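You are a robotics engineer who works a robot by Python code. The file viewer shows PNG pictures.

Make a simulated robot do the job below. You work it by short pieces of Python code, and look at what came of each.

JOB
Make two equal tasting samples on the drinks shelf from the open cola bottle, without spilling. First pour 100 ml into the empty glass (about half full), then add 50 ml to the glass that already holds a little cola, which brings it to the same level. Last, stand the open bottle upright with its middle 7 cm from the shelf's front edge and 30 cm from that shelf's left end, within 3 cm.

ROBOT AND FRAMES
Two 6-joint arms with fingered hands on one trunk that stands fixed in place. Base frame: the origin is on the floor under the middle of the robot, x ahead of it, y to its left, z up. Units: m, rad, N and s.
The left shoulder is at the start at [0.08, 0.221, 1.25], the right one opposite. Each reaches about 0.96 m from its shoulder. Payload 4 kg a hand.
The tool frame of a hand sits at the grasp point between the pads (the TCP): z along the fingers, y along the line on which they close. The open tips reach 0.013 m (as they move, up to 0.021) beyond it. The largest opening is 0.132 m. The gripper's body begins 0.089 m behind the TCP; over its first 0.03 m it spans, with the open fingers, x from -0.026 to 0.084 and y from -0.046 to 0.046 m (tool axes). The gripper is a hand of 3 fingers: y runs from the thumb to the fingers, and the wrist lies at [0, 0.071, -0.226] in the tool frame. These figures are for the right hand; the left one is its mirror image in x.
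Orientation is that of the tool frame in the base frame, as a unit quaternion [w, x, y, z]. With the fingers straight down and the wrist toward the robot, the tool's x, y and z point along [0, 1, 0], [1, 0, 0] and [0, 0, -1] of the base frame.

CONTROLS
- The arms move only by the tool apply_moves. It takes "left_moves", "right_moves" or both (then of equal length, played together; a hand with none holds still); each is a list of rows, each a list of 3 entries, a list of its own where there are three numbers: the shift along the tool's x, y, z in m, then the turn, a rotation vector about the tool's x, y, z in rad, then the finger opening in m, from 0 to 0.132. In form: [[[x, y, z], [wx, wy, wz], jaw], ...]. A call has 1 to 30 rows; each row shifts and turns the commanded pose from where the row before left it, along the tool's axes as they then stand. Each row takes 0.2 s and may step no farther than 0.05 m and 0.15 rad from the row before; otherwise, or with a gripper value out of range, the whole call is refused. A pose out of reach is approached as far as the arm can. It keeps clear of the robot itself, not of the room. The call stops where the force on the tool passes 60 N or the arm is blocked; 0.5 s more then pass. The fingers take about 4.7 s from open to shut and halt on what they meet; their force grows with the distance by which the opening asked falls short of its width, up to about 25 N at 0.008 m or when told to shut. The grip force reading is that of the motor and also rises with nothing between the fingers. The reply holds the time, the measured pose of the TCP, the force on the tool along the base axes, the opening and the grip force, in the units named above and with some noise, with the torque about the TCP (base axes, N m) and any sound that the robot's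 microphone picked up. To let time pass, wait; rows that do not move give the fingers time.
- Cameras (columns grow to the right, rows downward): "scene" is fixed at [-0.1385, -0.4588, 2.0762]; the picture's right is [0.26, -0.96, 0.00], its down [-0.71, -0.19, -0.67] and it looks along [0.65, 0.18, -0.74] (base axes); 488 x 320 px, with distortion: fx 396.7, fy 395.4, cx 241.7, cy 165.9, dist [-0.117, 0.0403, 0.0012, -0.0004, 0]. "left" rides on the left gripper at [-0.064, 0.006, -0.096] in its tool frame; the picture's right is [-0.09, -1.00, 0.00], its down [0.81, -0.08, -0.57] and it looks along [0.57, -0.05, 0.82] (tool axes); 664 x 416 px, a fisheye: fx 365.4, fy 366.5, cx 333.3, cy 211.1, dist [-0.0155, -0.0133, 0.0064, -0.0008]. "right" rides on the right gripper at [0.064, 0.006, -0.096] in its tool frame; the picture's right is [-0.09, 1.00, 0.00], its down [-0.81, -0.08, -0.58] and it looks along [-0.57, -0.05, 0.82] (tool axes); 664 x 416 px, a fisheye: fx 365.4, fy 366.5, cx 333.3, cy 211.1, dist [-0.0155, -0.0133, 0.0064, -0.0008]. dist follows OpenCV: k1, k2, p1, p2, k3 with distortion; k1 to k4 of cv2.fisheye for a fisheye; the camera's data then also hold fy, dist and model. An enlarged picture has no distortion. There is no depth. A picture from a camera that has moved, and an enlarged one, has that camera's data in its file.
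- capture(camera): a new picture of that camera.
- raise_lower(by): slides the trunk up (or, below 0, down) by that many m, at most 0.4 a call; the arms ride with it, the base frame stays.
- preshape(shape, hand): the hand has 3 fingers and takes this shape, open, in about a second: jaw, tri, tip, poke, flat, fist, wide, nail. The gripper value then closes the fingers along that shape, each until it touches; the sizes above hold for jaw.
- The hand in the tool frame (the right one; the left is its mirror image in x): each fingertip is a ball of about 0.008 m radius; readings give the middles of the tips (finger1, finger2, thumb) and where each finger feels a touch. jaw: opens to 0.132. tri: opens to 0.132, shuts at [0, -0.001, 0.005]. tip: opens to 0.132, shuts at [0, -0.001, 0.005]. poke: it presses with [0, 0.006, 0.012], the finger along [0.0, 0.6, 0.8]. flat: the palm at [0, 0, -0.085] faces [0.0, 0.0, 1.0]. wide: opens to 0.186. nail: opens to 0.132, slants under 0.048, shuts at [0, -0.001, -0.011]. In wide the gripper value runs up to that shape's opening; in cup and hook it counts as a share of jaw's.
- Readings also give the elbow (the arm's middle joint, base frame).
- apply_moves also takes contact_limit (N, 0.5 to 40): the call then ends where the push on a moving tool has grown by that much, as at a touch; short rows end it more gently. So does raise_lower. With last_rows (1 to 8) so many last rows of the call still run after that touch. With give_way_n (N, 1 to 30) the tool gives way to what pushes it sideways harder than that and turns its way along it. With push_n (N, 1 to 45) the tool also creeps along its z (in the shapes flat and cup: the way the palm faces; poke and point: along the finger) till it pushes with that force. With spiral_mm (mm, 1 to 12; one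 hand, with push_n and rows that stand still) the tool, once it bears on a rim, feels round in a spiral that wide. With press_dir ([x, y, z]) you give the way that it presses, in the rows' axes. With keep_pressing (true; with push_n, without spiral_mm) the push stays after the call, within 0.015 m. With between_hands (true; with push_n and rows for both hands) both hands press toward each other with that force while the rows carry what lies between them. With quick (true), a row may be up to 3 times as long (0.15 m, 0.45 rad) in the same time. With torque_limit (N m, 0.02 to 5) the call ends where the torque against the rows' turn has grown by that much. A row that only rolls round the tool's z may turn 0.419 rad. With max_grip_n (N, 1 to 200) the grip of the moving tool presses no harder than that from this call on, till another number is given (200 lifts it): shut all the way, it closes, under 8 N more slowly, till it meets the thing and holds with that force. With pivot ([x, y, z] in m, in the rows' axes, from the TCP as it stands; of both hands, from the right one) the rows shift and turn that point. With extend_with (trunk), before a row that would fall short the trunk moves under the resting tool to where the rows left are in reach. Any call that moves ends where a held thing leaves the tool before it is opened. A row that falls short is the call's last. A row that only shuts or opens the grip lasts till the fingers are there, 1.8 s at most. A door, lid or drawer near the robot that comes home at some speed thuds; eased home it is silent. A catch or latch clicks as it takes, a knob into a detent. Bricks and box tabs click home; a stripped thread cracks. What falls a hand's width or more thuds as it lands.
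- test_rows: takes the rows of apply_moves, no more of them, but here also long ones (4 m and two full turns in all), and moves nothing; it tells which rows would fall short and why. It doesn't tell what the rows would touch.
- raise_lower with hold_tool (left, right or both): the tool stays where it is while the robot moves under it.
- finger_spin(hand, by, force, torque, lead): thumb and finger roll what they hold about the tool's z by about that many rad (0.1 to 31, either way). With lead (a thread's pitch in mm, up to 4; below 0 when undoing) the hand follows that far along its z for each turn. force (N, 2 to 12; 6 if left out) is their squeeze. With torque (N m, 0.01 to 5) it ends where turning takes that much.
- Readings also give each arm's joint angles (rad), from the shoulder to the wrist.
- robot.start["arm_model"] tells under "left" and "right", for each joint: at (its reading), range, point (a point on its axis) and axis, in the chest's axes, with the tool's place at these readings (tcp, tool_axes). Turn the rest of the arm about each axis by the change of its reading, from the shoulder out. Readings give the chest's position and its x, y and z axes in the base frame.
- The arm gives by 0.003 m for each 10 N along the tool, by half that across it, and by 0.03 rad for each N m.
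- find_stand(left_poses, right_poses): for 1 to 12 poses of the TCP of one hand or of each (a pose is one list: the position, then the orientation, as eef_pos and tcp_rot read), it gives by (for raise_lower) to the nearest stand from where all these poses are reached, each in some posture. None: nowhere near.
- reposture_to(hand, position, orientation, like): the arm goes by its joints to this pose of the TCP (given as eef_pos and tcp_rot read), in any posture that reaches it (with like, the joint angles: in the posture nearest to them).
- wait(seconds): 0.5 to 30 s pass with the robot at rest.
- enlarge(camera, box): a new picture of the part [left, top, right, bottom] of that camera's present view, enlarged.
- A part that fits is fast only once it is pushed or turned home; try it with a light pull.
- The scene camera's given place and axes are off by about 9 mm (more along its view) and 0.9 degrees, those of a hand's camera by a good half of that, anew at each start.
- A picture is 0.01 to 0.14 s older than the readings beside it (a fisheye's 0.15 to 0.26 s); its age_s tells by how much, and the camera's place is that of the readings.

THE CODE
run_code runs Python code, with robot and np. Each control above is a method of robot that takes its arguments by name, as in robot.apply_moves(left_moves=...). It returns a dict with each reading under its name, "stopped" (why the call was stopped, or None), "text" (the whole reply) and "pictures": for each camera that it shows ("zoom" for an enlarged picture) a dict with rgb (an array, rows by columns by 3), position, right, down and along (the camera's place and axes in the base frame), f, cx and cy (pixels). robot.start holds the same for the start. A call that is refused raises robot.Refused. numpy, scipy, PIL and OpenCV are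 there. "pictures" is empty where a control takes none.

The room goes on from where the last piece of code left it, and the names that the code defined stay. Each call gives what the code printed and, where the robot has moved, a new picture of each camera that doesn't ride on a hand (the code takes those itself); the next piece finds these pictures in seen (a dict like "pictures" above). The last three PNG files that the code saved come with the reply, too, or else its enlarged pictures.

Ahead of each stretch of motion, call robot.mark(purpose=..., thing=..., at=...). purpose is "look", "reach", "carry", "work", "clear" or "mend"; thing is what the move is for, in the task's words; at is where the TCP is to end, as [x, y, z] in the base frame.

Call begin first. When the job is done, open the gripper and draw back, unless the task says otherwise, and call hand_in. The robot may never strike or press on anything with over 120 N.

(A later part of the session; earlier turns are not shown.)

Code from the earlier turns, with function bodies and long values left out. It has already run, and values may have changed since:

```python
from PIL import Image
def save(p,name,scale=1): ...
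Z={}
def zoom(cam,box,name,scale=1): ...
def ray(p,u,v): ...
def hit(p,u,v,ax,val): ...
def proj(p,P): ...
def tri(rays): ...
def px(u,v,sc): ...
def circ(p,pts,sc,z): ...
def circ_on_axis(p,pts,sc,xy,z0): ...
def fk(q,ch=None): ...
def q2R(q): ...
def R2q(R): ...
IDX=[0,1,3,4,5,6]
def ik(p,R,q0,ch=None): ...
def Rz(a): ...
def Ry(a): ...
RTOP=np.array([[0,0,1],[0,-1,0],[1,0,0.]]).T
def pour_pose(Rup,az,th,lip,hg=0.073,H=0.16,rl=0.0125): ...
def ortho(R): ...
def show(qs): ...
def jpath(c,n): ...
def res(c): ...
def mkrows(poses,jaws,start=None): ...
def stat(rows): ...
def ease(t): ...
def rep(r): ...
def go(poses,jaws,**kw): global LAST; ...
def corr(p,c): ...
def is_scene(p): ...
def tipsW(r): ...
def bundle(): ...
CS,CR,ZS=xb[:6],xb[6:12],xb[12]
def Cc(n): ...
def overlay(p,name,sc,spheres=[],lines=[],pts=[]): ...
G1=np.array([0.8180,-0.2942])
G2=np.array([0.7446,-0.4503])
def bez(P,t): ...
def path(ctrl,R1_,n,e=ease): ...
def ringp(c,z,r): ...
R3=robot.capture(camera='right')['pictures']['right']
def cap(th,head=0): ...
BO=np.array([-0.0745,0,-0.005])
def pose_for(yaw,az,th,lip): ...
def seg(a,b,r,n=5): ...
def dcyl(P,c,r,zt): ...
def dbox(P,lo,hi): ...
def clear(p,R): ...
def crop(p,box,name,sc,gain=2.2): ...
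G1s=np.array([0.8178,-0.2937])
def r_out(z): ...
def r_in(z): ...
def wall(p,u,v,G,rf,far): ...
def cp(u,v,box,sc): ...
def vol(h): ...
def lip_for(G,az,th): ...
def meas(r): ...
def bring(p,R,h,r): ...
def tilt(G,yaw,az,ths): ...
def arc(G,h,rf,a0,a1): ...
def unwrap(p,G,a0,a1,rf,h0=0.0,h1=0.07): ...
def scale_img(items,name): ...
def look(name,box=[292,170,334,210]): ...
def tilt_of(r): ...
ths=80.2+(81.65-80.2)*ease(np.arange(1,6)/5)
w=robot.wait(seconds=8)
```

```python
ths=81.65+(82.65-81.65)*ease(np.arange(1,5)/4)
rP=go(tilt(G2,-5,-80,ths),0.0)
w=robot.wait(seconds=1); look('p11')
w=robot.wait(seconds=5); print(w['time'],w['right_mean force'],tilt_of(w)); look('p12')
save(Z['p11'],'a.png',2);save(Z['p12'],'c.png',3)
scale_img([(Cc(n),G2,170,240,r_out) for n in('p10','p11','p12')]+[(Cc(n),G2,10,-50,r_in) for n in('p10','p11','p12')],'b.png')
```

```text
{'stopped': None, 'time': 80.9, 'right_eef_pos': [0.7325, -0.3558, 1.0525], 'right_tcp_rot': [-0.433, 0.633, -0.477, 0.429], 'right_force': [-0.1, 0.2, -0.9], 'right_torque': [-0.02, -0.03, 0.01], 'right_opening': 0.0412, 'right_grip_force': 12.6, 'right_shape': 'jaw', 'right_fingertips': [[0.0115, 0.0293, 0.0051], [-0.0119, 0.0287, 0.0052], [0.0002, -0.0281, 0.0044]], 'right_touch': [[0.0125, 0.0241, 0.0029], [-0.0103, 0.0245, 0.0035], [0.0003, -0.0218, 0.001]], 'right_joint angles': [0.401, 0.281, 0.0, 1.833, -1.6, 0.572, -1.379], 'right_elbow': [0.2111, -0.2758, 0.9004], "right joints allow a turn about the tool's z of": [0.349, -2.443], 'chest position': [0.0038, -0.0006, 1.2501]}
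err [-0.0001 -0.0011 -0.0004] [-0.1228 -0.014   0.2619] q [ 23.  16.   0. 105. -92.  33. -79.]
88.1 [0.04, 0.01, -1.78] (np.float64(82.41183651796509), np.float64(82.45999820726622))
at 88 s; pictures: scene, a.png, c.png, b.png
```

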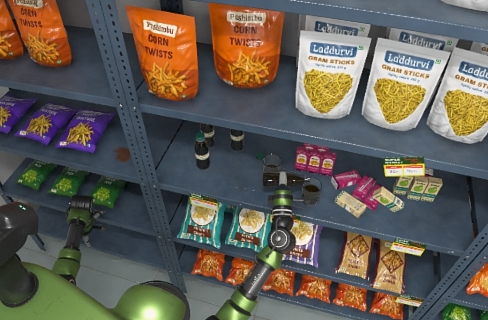

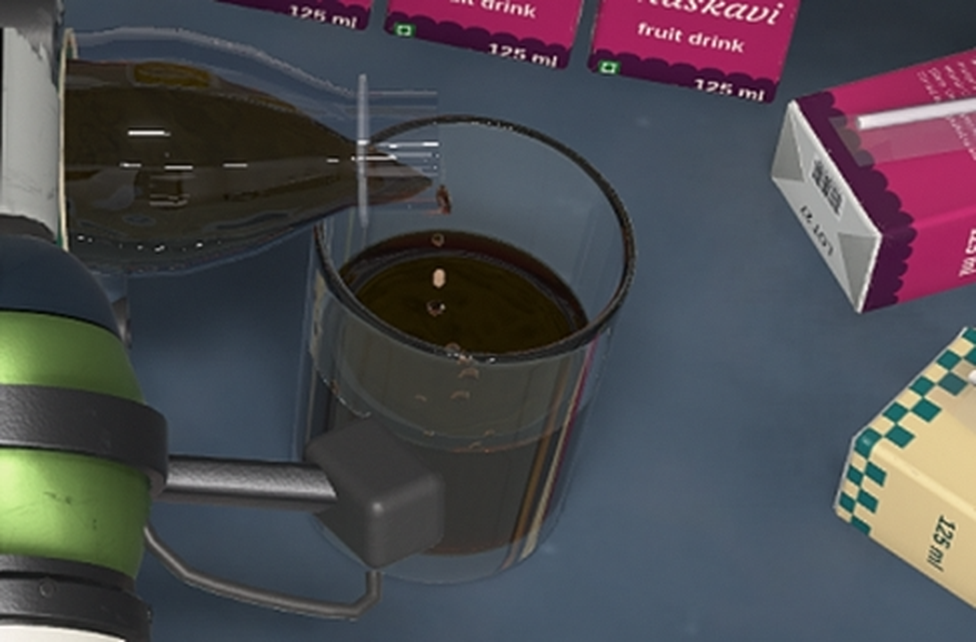

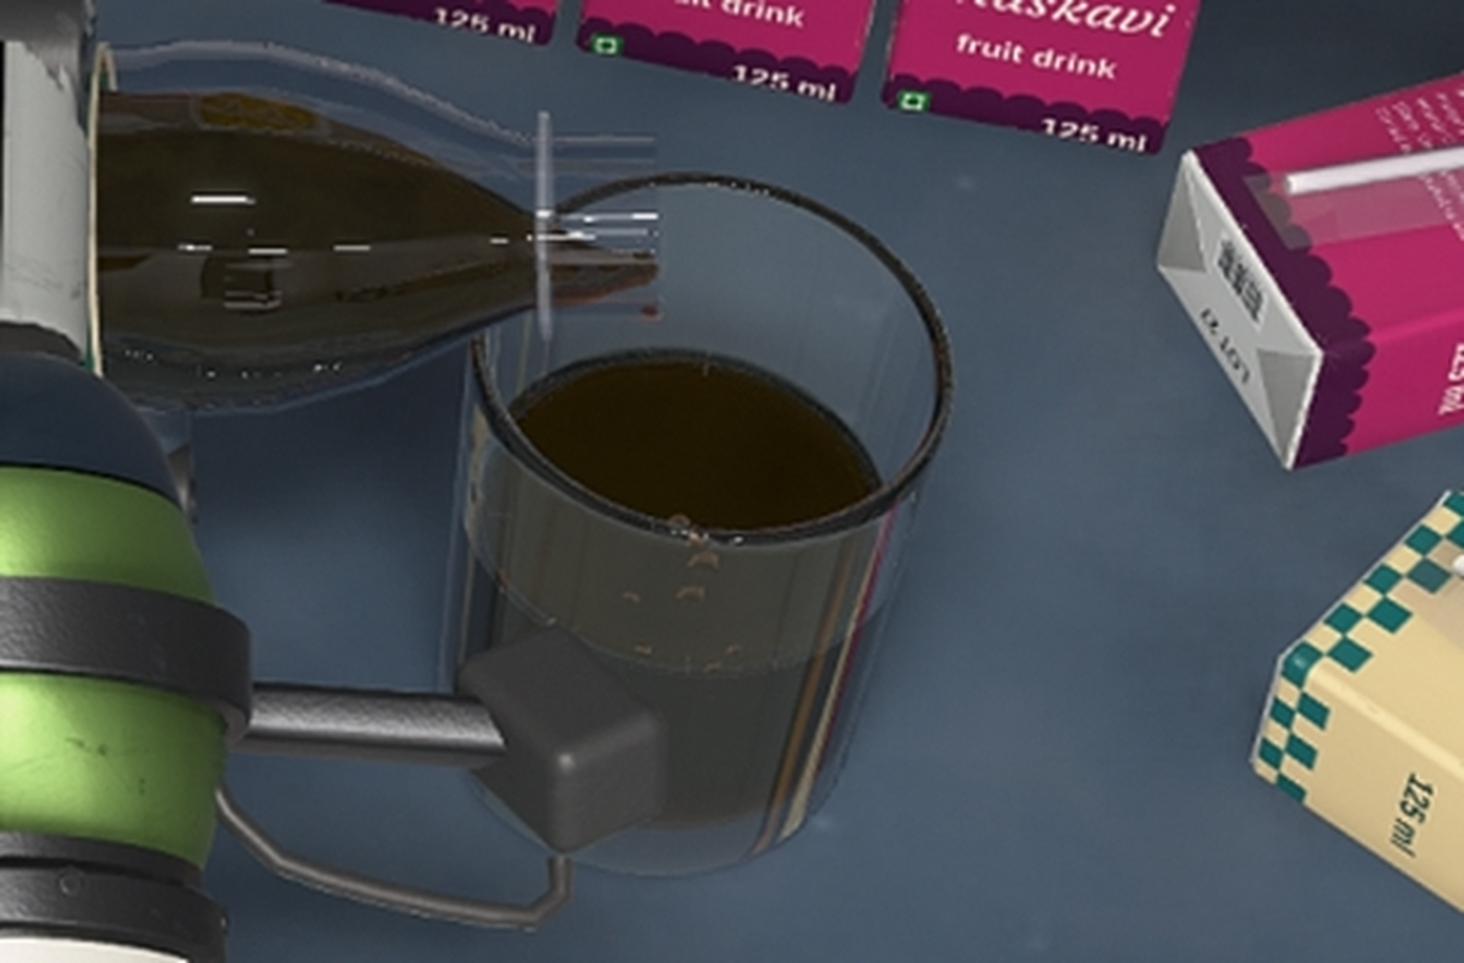

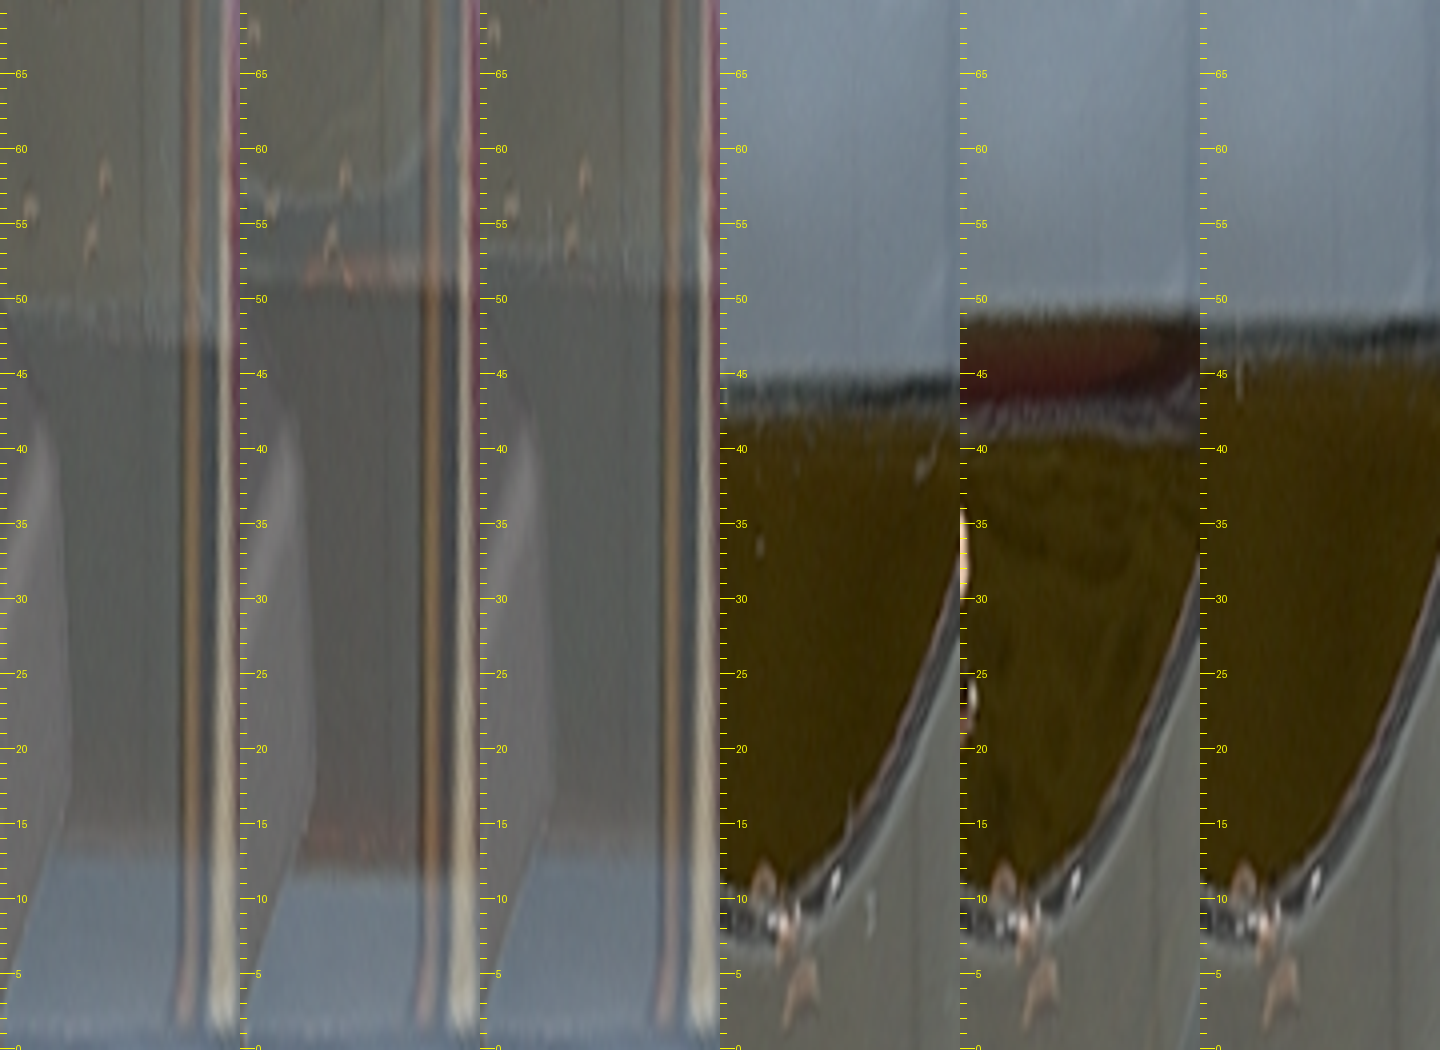

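```python
for off,head in((1.3,0.0036),(1.3,0.005),(0.3,0.003)):
    print([(t,round(252-cap(t+off,head),1)) for t in(73.9,80.1,81.6,82.45,85.5,86,86.5,87)])
def transfer(n=30):
    out=[]
    for k in range(1,n+1):
        t=k/n
        th=82.65+(56-82.65)*ease(min(t/0.36,1))+(76-56)*ease(max((t-0.68)/0.32,0))
        u=ease(np.clip((t-0.2)/0.62,0,1))
        a=lip_for(G2,-80,th);b=lip_for(G1,-70,th)
        lip=bez([a,a+[-0.003,0.05,0.012],b+[-0.04,0.005,0.012],b],u)
        out.append(pose_for(-5+10*u,-80+10*u,th,lip))
    return out
posesT=transfer();q=np.array(w['right_joint angles'])
for p,R in posesT[1::2]:
    q,e=ik(p,R,q);print(p,np.degrees(q[IDX]).round(),clear(p,R))
rows=mkrows(posesT,0.0);print(stat(rows),robot.test_rows(right_moves=rows)['text'])
```

```text
[(73.9, np.float64(35.4)), (80.1, np.float64(87.0)), (81.6, np.float64(102.8)), (82.45, np.float64(112.0)), (85.5, np.float64(145.2)), (86, np.float64(150.6)), (86.5, np.float64(156.0)), (87, np.float64(161.3))]
[(73.9, np.float64(29.1)), (80.1, np.float64(77.5)), (81.6, np.float64(93.1)), (82.45, np.float64(102.2)), (85.5, np.float64(135.4)), (86, np.float64(140.8)), (86.5, np.float64(146.2)), (87, np.float64(151.6))]
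[(73.9, np.float64(33.0)), (80.1, np.float64(80.8)), (81.6, np.float64(96.3)), (82.45, np.float64(105.4)), (85.5, np.float64(138.5)), (86, np.float64(143.9)), (86.5, np.float64(149.3)), (87, np.float64(154.7))]
[ 0.7327 -0.3548  1.0506] [ 23.  16. 104. -91.  33. -82.] {'g1': 39, 'g2': 10, 'b1': 225, 'b2': 215, 'shelf': 52, 'up': 166, 'mango': 112}
[ 0.7328 -0.3555  1.0453] [ 23.  16. 103. -89.  36. -89.] {'g1': 38, 'g2': 9, 'b1': 226, 'b2': 216, 'shelf': 46, 'up': 173, 'mango': 112}
[ 0.7331 -0.3574  1.0412] [ 23.  16. 103. -88.  39. -97.] {'g1': 38, 'g2': 10, 'b1': 229, 'b2': 218, 'shelf': 42, 'up': 179, 'mango': 112}
[ 0.7329 -0.3547  1.042 ] [  23.   16.  103.  -89.   42. -102.] {'g1': 38, 'g2': 16, 'b1': 229, 'b2': 218, 'shelf': 37, 'up': 181, 'mango': 112}
[ 0.7327 -0.3417  1.0455] [  22.   16.  104.  -91.   44. -104.] {'g1': 37, 'g2': 31, 'b1': 218, 'b2': 212, 'shelf': 37, 'up': 176, 'mango': 113}
[ 0.7347 -0.3172  1.0485] [  20.   16.  105.  -92.   43. -103.] {'g1': 31, 'g2': 52, 'b1': 195, 'b2': 198, 'shelf': 39, 'up': 172, 'mango': 114}
[ 0.7407 -0.2857  1.0505] [  16.   16.  105.  -93.   42. -103.] {'g1': 25, 'g2': 77, 'b1': 164, 'b2': 180, 'shelf': 41, 'up': 169, 'mango': 115}
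[ 0.7507 -0.2536  1.0508] [  13.   16.  104.  -94.   40. -103.] {'g1': 20, 'g2': 103, 'b1': 131, 'b2': 159, 'shelf': 42, 'up': 169, 'mango': 115}
[ 0.7634 -0.2282  1.0493] [  10.   18.  102.  -94.   39. -104.] {'g1': 20, 'g2': 127, 'b1': 104, 'b2': 141, 'shelf': 40, 'up': 170, 'mango': 117}
[ 0.7762 -0.2136  1.0466] [   9.   19.   99.  -92.   39. -106.] {'g1': 19, 'g2': 136, 'b1': 87, 'b2': 124, 'shelf': 37, 'up': 173, 'mango': 116}
[ 0.7862 -0.2081  1.0433] [   8.   21.   96.  -90.   39. -107.] {'g1': 16, 'g2': 134, 'b1': 79, 'b2': 113, 'shelf': 35, 'up': 177, 'mango': 112}
[ 0.7908 -0.2061  1.0406] [   8.   21.   95.  -88.   37. -105.] {'g1': 11, 'g2': 127, 'b1': 74, 'b2': 108, 'shelf': 37, 'up': 179, 'mango': 105}
[ 0.7904 -0.2044  1.0419] [   8.   21.   95.  -87.   34. -100.] {'g1': 10, 'g2': 122, 'b1': 71, 'b2': 107, 'shelf': 43, 'up': 175, 'mango': 103}
[ 0.79   -0.2031  1.045 ] [  8.  21.  96. -88.  32. -95.] {'g1': 9, 'g2': 119, 'b1': 69, 'b2': 108, 'shelf': 46, 'up': 171, 'mango': 102}
[ 0.7898 -0.2026  1.0466] [  8.  21.  96. -88.  31. -92.] {'g1': 9, 'g2': 117, 'b1': 68, 'b2': 108, 'shelf': 48, 'up': 169, 'mango': 102}
(np.float64(0.017043843367014106), np.float64(0.06439465119209124)) every row is in reach
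right fingertips at the last pose, as now bent (base frame): [[0.793, -0.222, 1.02], [0.785, -0.2, 1.014], [0.798, -0.193, 1.071]]
at 88 s; pictures: scene
```

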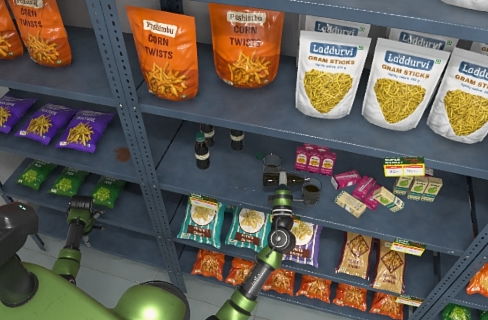

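```python
robot.mark(purpose='carry',thing='open cola bottle to the glass that holds a little cola',at=[float(x) for x in posesT[-1][0]])
rT=go(posesT,0.0)
w=robot.wait(seconds=3); print(w['time'],w['right_mean force'],tilt_of(w))
BX1=[252,146,294,186]
look('q0',BX1); look('p13')
overlay(Cc('q0'),'a.png',3,lines=[bring(*meas(w),0.1444,0.0165),ringp(G1s,1.0339,0.0343)])
overlay(Cc('p13'),'c.png',3,lines=[ringp(G2,1.0334,0.0344)])
save(robot.capture(camera='right')['pictures']['right'],'r.png',2)
```

```text
{'stopped': None, 'time': 94.6, 'right_eef_pos': [0.7901, -0.2027, 1.045], 'right_tcp_rot': [-0.44, 0.688, -0.39, 0.426], 'right_force': [0.2, -0.3, -1.3], 'right_torque': [-0.04, -0.02, 0.01], 'right_opening': 0.0412, 'right_grip_force': 13.0, 'right_shape': 'jaw', 'right_fingertips': [[0.0115, 0.0293, 0.0051], [-0.0119, 0.0287, 0.0052], [0.0002, -0.0281, 0.0044]], 'right_touch': [[0.0121, 0.0237, 0.0033], [-0.0106, 0.0239, 0.0042], [0.0005, -0.0213, 0.0007]], 'right_joint angles': [0.134, 0.365, 0.0, 1.686, -1.532, 0.539, -1.614], 'right_elbow': [0.2451, -0.2446, 0.9137], "right joints allow a turn about the tool's z of": [0.349, -2.269], 'chest position': [0.004, -0.0002, 1.2501]}
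err [ 0.0003 -0.0001 -0.0016] [-0.0345 -0.0652  0.1012] q [  8.  21.   0.  97. -88.  31. -92.]
97.9 [-0.07, -0.03, -1.64] (np.float64(75.78611775405409), np.float64(75.75293566816268))
at 98 s; pictures: scene, a.png, c.png, r.png
```

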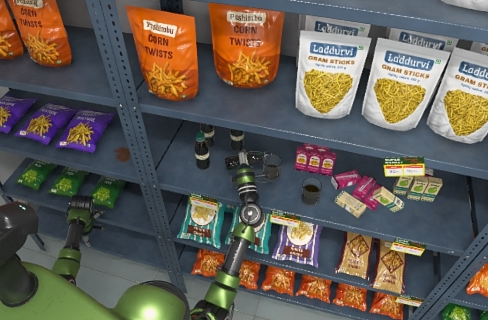

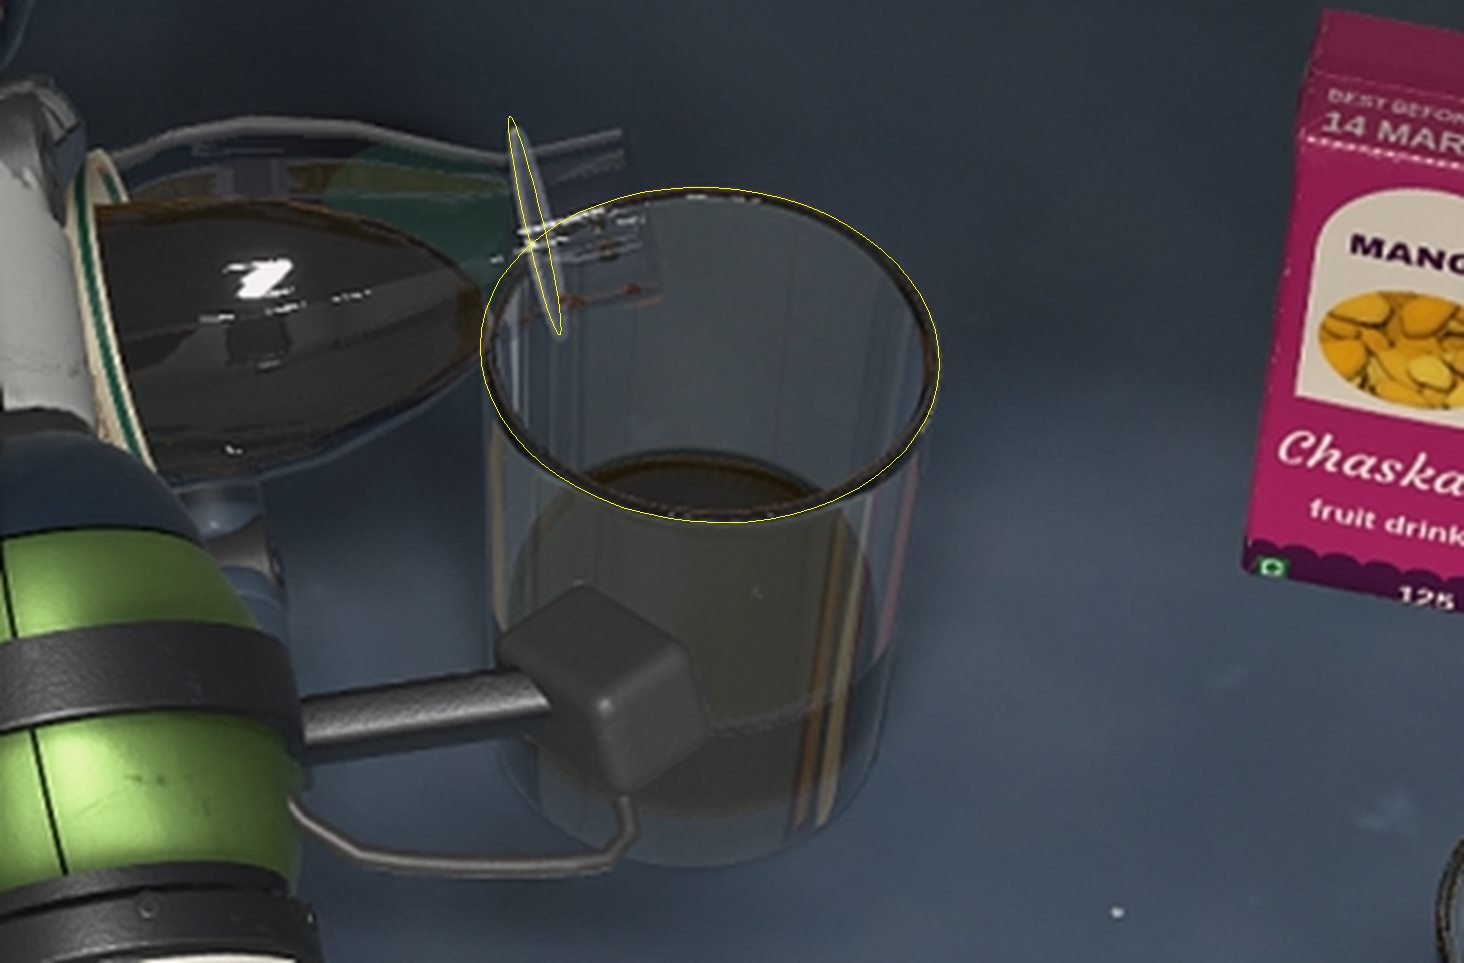

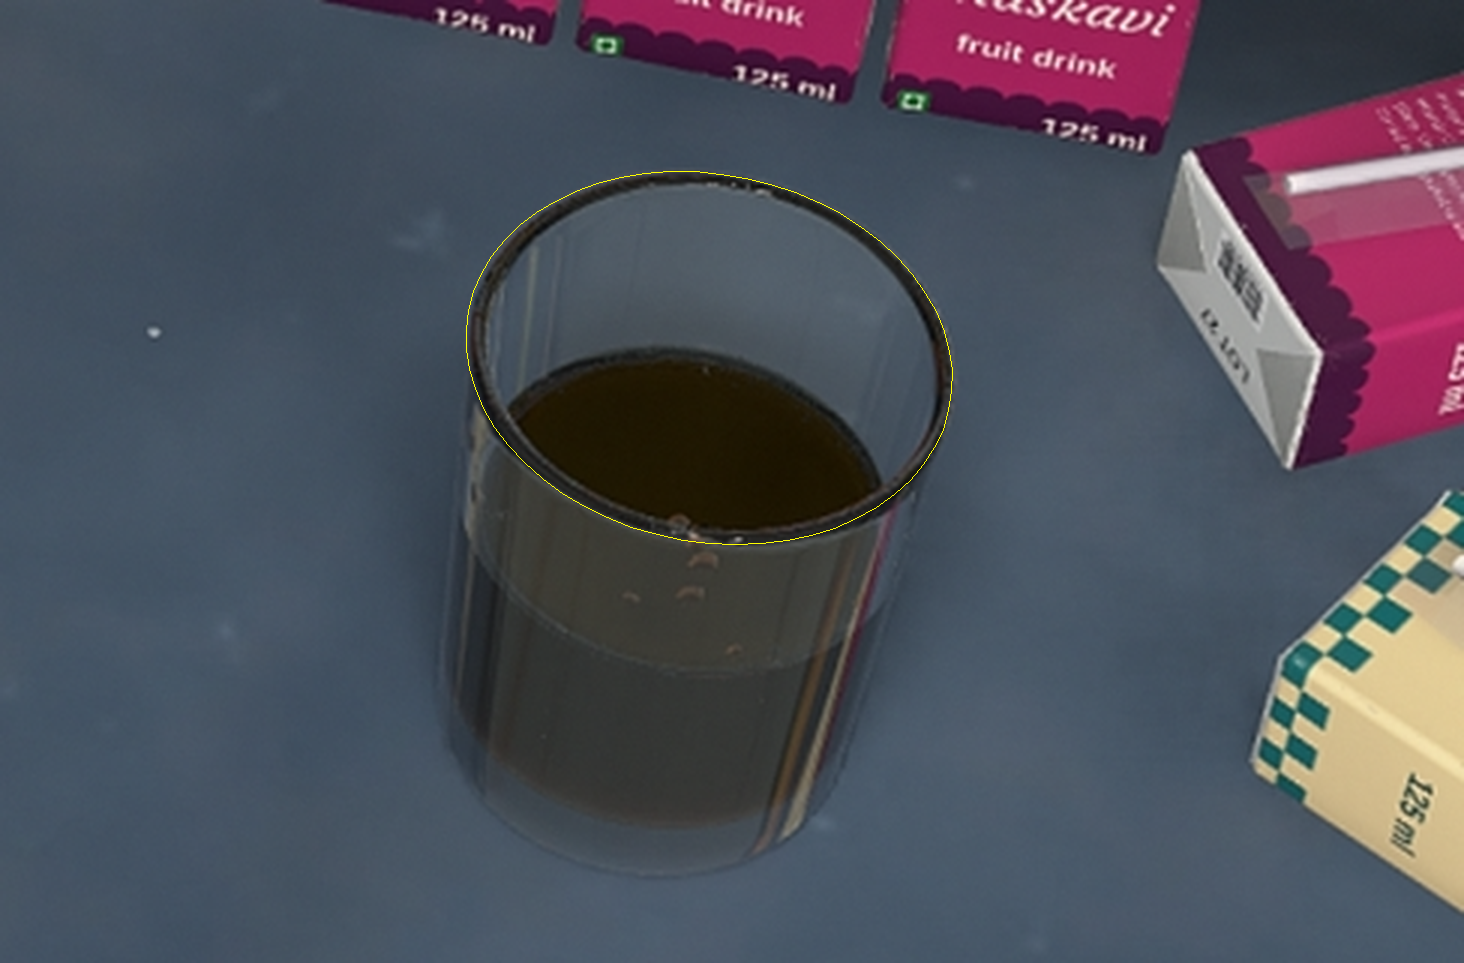

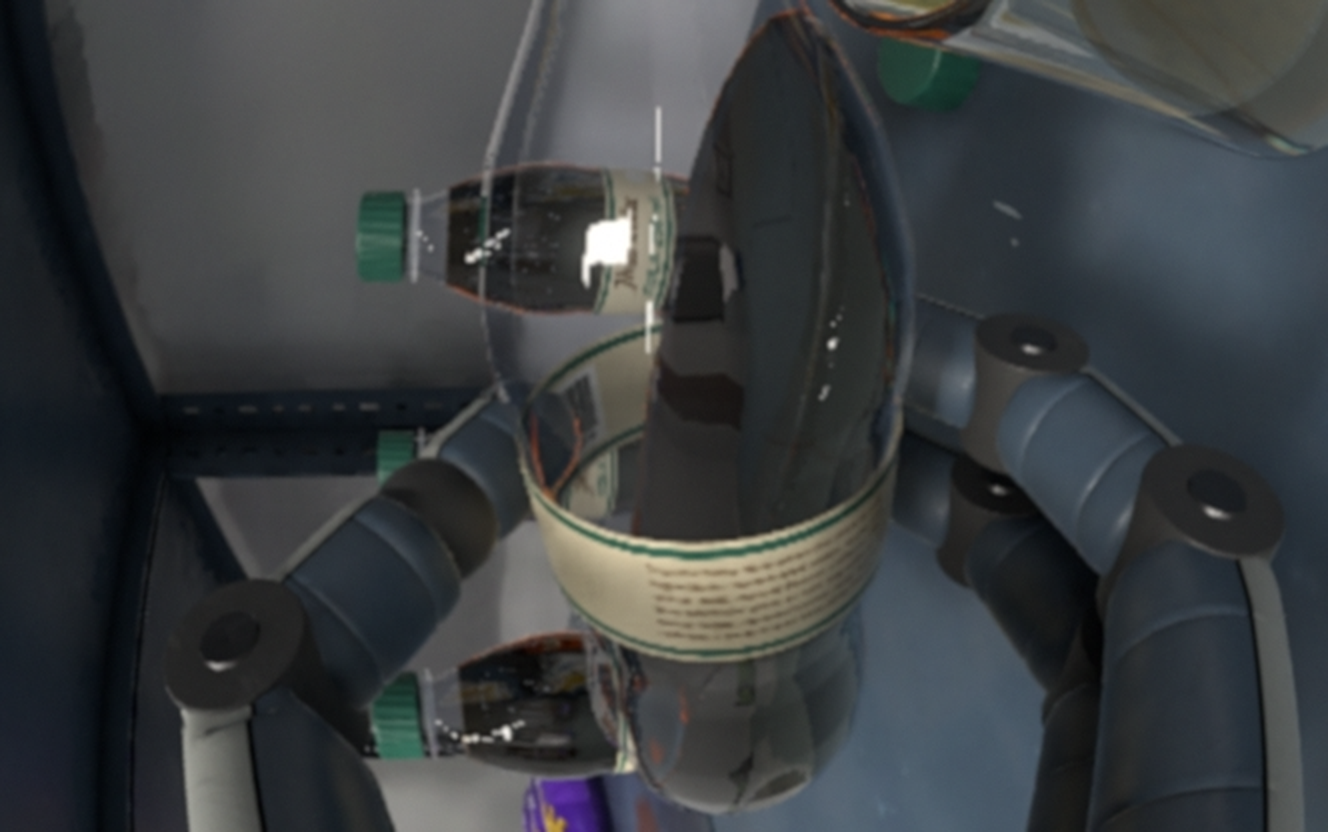

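```python
robot.mark(purpose='work',thing='add 50 ml of cola to the glass that holds a little cola',at=[float(x) for x in pose_for(5,-70,86.3,lip_for(G1,-70,86.3))[0]])
ths=np.interp(np.arange(1,21),[0,1,6,9,14,17,20],[76,76.5,81,82.8,85.2,86.0,86.3])
rP=go(tilt(G1,5,-70,ths),0.0)
look('q1',BX1)
w=robot.wait(seconds=3); look('q2',BX1)
w=robot.wait(seconds=8); print(w['time'],w['right_mean force'],tilt_of(w)); look('q3',BX1)
save(Z['q1'],'a.png',2);save(Z['q3'],'c.png',3)
scale_img([(Cc('p13'),G2,170,240,r_out),(Cc('q3'),G1s,180,250,r_out),(Cc('p13'),G2,30,-30,r_in)]+[(Cc(n),G1s,38,-22,r_in) for n in('q0','q2','q3')],'b.png')
```

```text
{'stopped': None, 'time': 102.2, 'right_eef_pos': [0.7893, -0.2029, 1.0569], 'right_tcp_rot': [-0.482, 0.663, -0.437, 0.371], 'right_force': [-0.2, -1.2, -1.6], 'right_torque': [-0.01, -0.03, -0.01], 'right_opening': 0.0412, 'right_grip_force': 13.4, 'right_shape': 'jaw', 'right_fingertips': [[0.0115, 0.0293, 0.0051], [-0.0119, 0.0287, 0.0052], [0.0002, -0.0281, 0.0044]], 'right_touch': [[0.0124, 0.0241, 0.0028], [-0.0112, 0.024, 0.0044], [0.0004, -0.0226, 0.0006]], 'right_joint angles': [0.131, 0.374, 0.0, 1.707, -1.607, 0.463, -1.372], 'right_elbow': [0.2483, -0.2427, 0.9157], "right joints allow a turn about the tool's z of": [0.175, -2.443], 'chest position': [0.004, -0.0002, 1.2501]}
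err [-0.0004 -0.0006 -0.0002] [-0.3758  0.0062  0.1098] q [  8.  21.   0.  98. -92.  27. -79.]
114.7 [-0.04, -0.02, -1.3] (np.float64(85.91848653975728), np.float64(85.94911078827775))
at 116 s; pictures: scene, a.png, c.png, b.png
```

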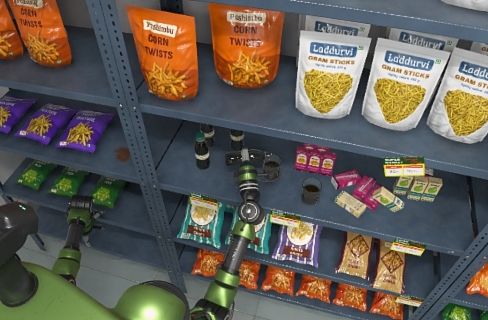

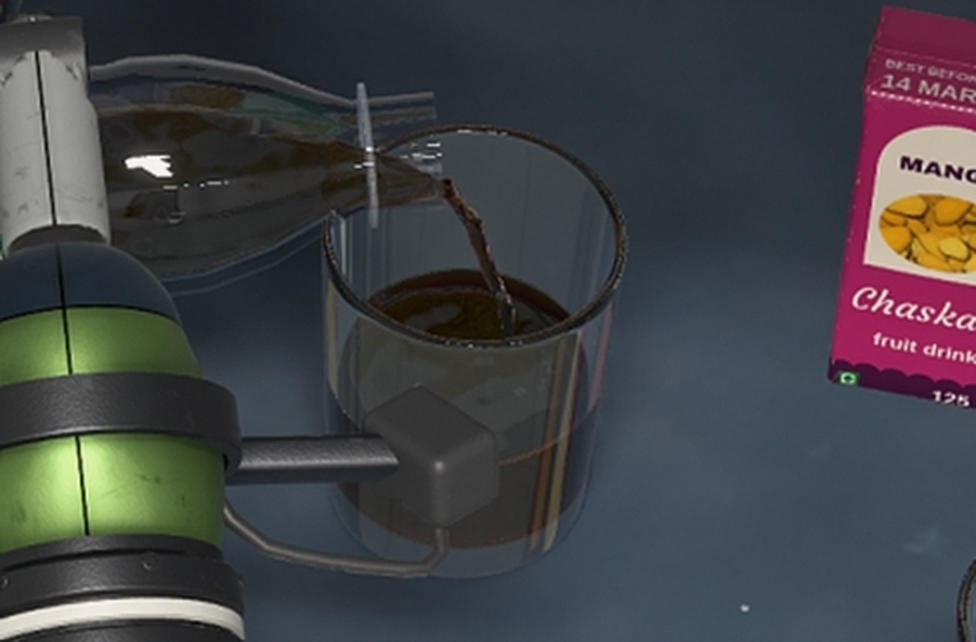

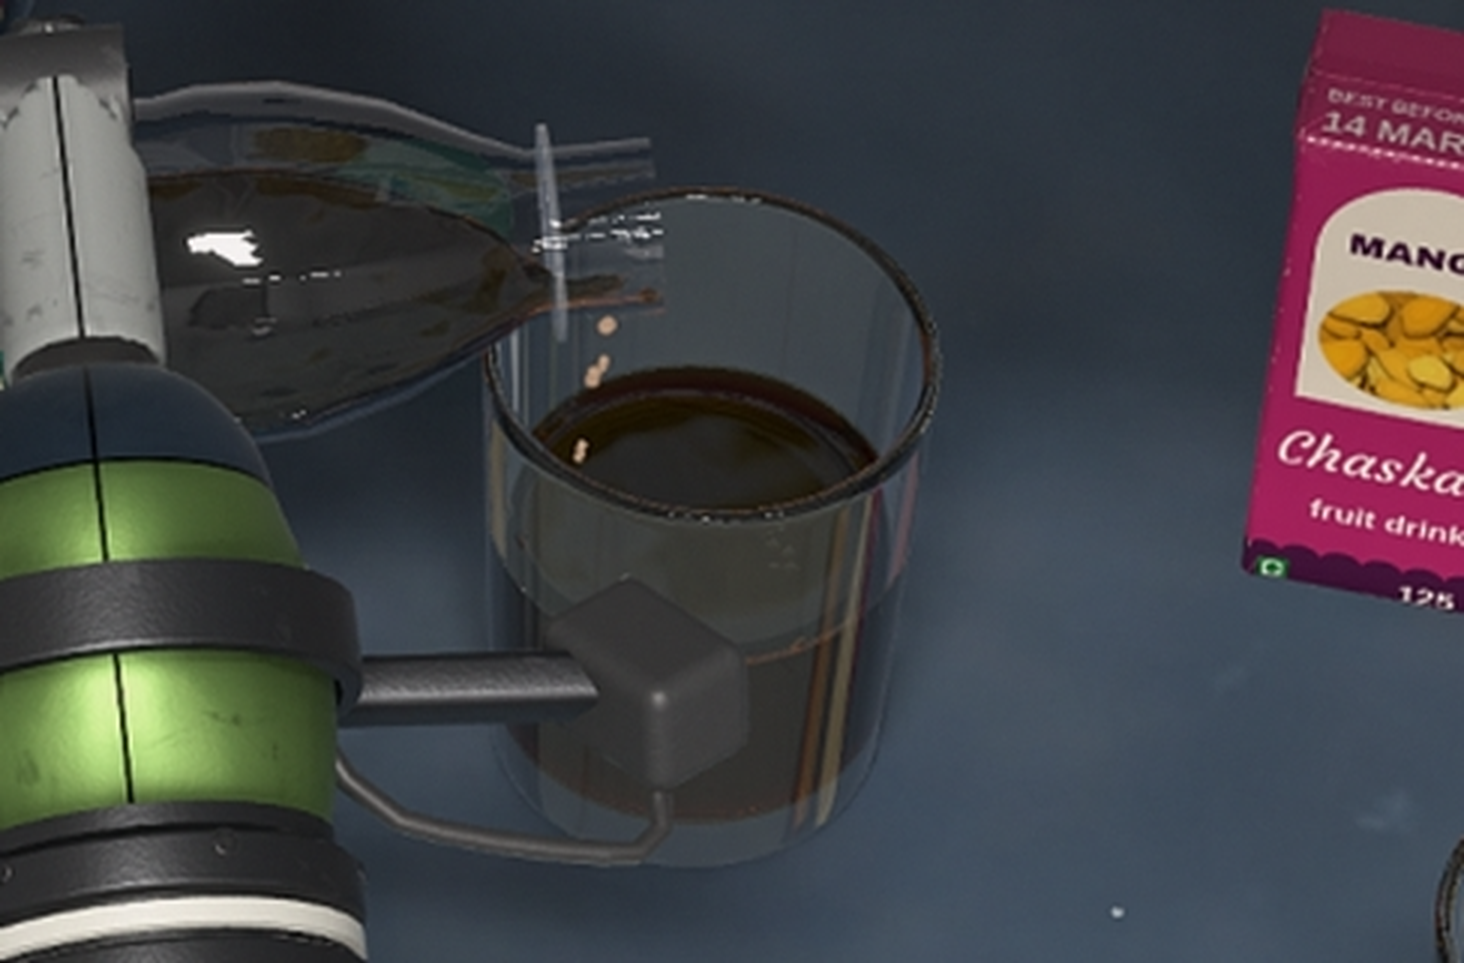

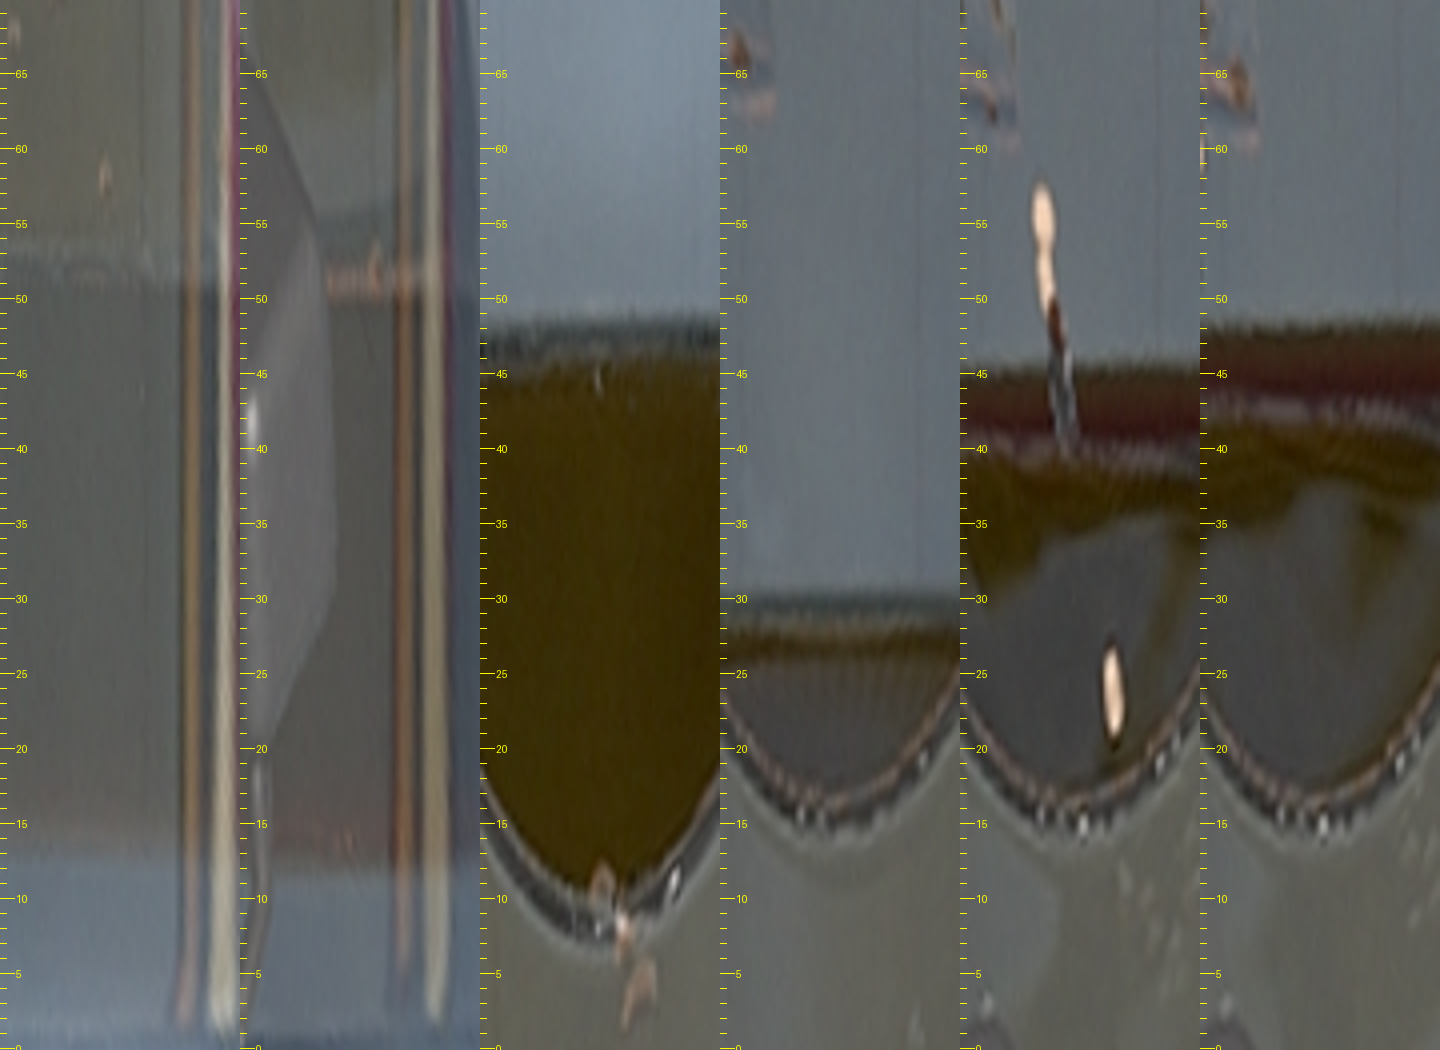

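```python
TG=np.array([0.740,-0.174]); RP=Rz(5)@RTOP
pP=np.r_[TG,ZS]-RP@BO; pPre=pP+[0,0,0.012]
n=26;posesR=[]
for k in range(1,n+1):
    t=k/n; th=86.3*(1-ease(min(t/0.88,1)))
    p_l=pose_for(5,-70,max(th,42),lip_for(G1,-70,max(th,42)))[0]
    u=ease(np.clip((t-0.25)/0.75,0,1))
    p=bez([p_l,p_l+[-0.025,0.03,0.005],pPre+[0,0,0.02],pPre],u)
    posesR.append((p,pose_for(5,-70,th,[0,0,0])[1]))
cl=[clear(*x) for x in posesR]; print({k:min(c[k] for c in cl) for k in cl[0]},stat(mkrows(posesR,0)))
assert min(min(c.values()) for c in cl)>=8
robot.mark(purpose='carry',thing='open cola bottle to its place on the drinks shelf',at=[float(x) for x in pP])
rR=go(posesR,0.0)
R6=robot.capture(camera='right')['pictures']['right'];Z['R6']=R6
a=np.asarray(R6['rgb']).astype(np.uint8).copy(); a[...,0]=np.asarray(R3['rgb'])[...,0]
Image.fromarray(a).resize((1328,832),Image.LANCZOS).save('a.png')
overlay(Cc(R6),'r.png',2,lines=[[[0.669+0.024*(y+0.2),y,ZS] for y in np.linspace(-0.4,0.127,30)],[[x,0.127,ZS] for x in np.linspace(0.68,1.0,20)]])
zoom('scene',[140,130,340,240],'z8',3)
overlay(Cc('z8'),'z8.png',3,lines=[[[0.669+0.024*(y+0.2),y,ZS] for y in np.linspace(-0.5,0.127,30)],[[x,0.127,ZS] for x in np.linspace(0.677,1.0,20)],bring(*meas(rR),0.1444,0.0165)])
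```

```text
{'g1': 9, 'g2': 112, 'b1': 67, 'b2': 108, 'shelf': 12, 'up': 146, 'mango': 101} (np.float64(0.0084840691380632), np.float64(0.09868129144257275))
{'stopped': None, 'time': 121.6, 'right_eef_pos': [0.7451, -0.1734, 1.0351], 'right_tcp_rot': [-0.031, 0.708, 0.03, 0.705], 'right_force': [0.8, 0.5, -1.3], 'right_torque': [0.0, 0.03, 0.0], 'right_opening': 0.0412, 'right_grip_force': 13.2, 'right_shape': 'jaw', 'right_fingertips': [[0.0115, 0.0293, 0.0051], [-0.0119, 0.0287, 0.0052], [0.0002, -0.0281, 0.0044]], 'right_touch': [[0.0113, 0.0243, 0.0027], [-0.0111, 0.0231, 0.004], [0.0001, -0.0224, 0.0015]], 'right_joint angles': [0.096, 0.255, 0.0, 1.847, -1.967, 0.988, -2.491], 'right_elbow': [0.2089, -0.233, 0.8979], "right joints allow a turn about the tool's z of": [1.396, -1.222], 'chest position': [0.0028, 0.0017, 1.2495]}
err [ 0.0001  0.0002 -0.0012] [ 0.0703  0.2464 -0.0561] q [   6.   15.    0.  106. -113.   57. -143.]
z8 {'position': array([-0.1385, -0.4588,  2.0762]), 'right': array([ 0.2627, -0.9649,  0.    ]), 'down': array([-0.712 , -0.1938, -0.6749]), 'along': array([ 0.6512,  0.1773, -0.7379]), 'f': 957.5, 'cx': 248.1, 'cy': 113.6, 'age_s': 0.063, 'rgb': (321, 488, 3)}
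at 122 s; pictures: scene, a.png, r.png, z8.png
```

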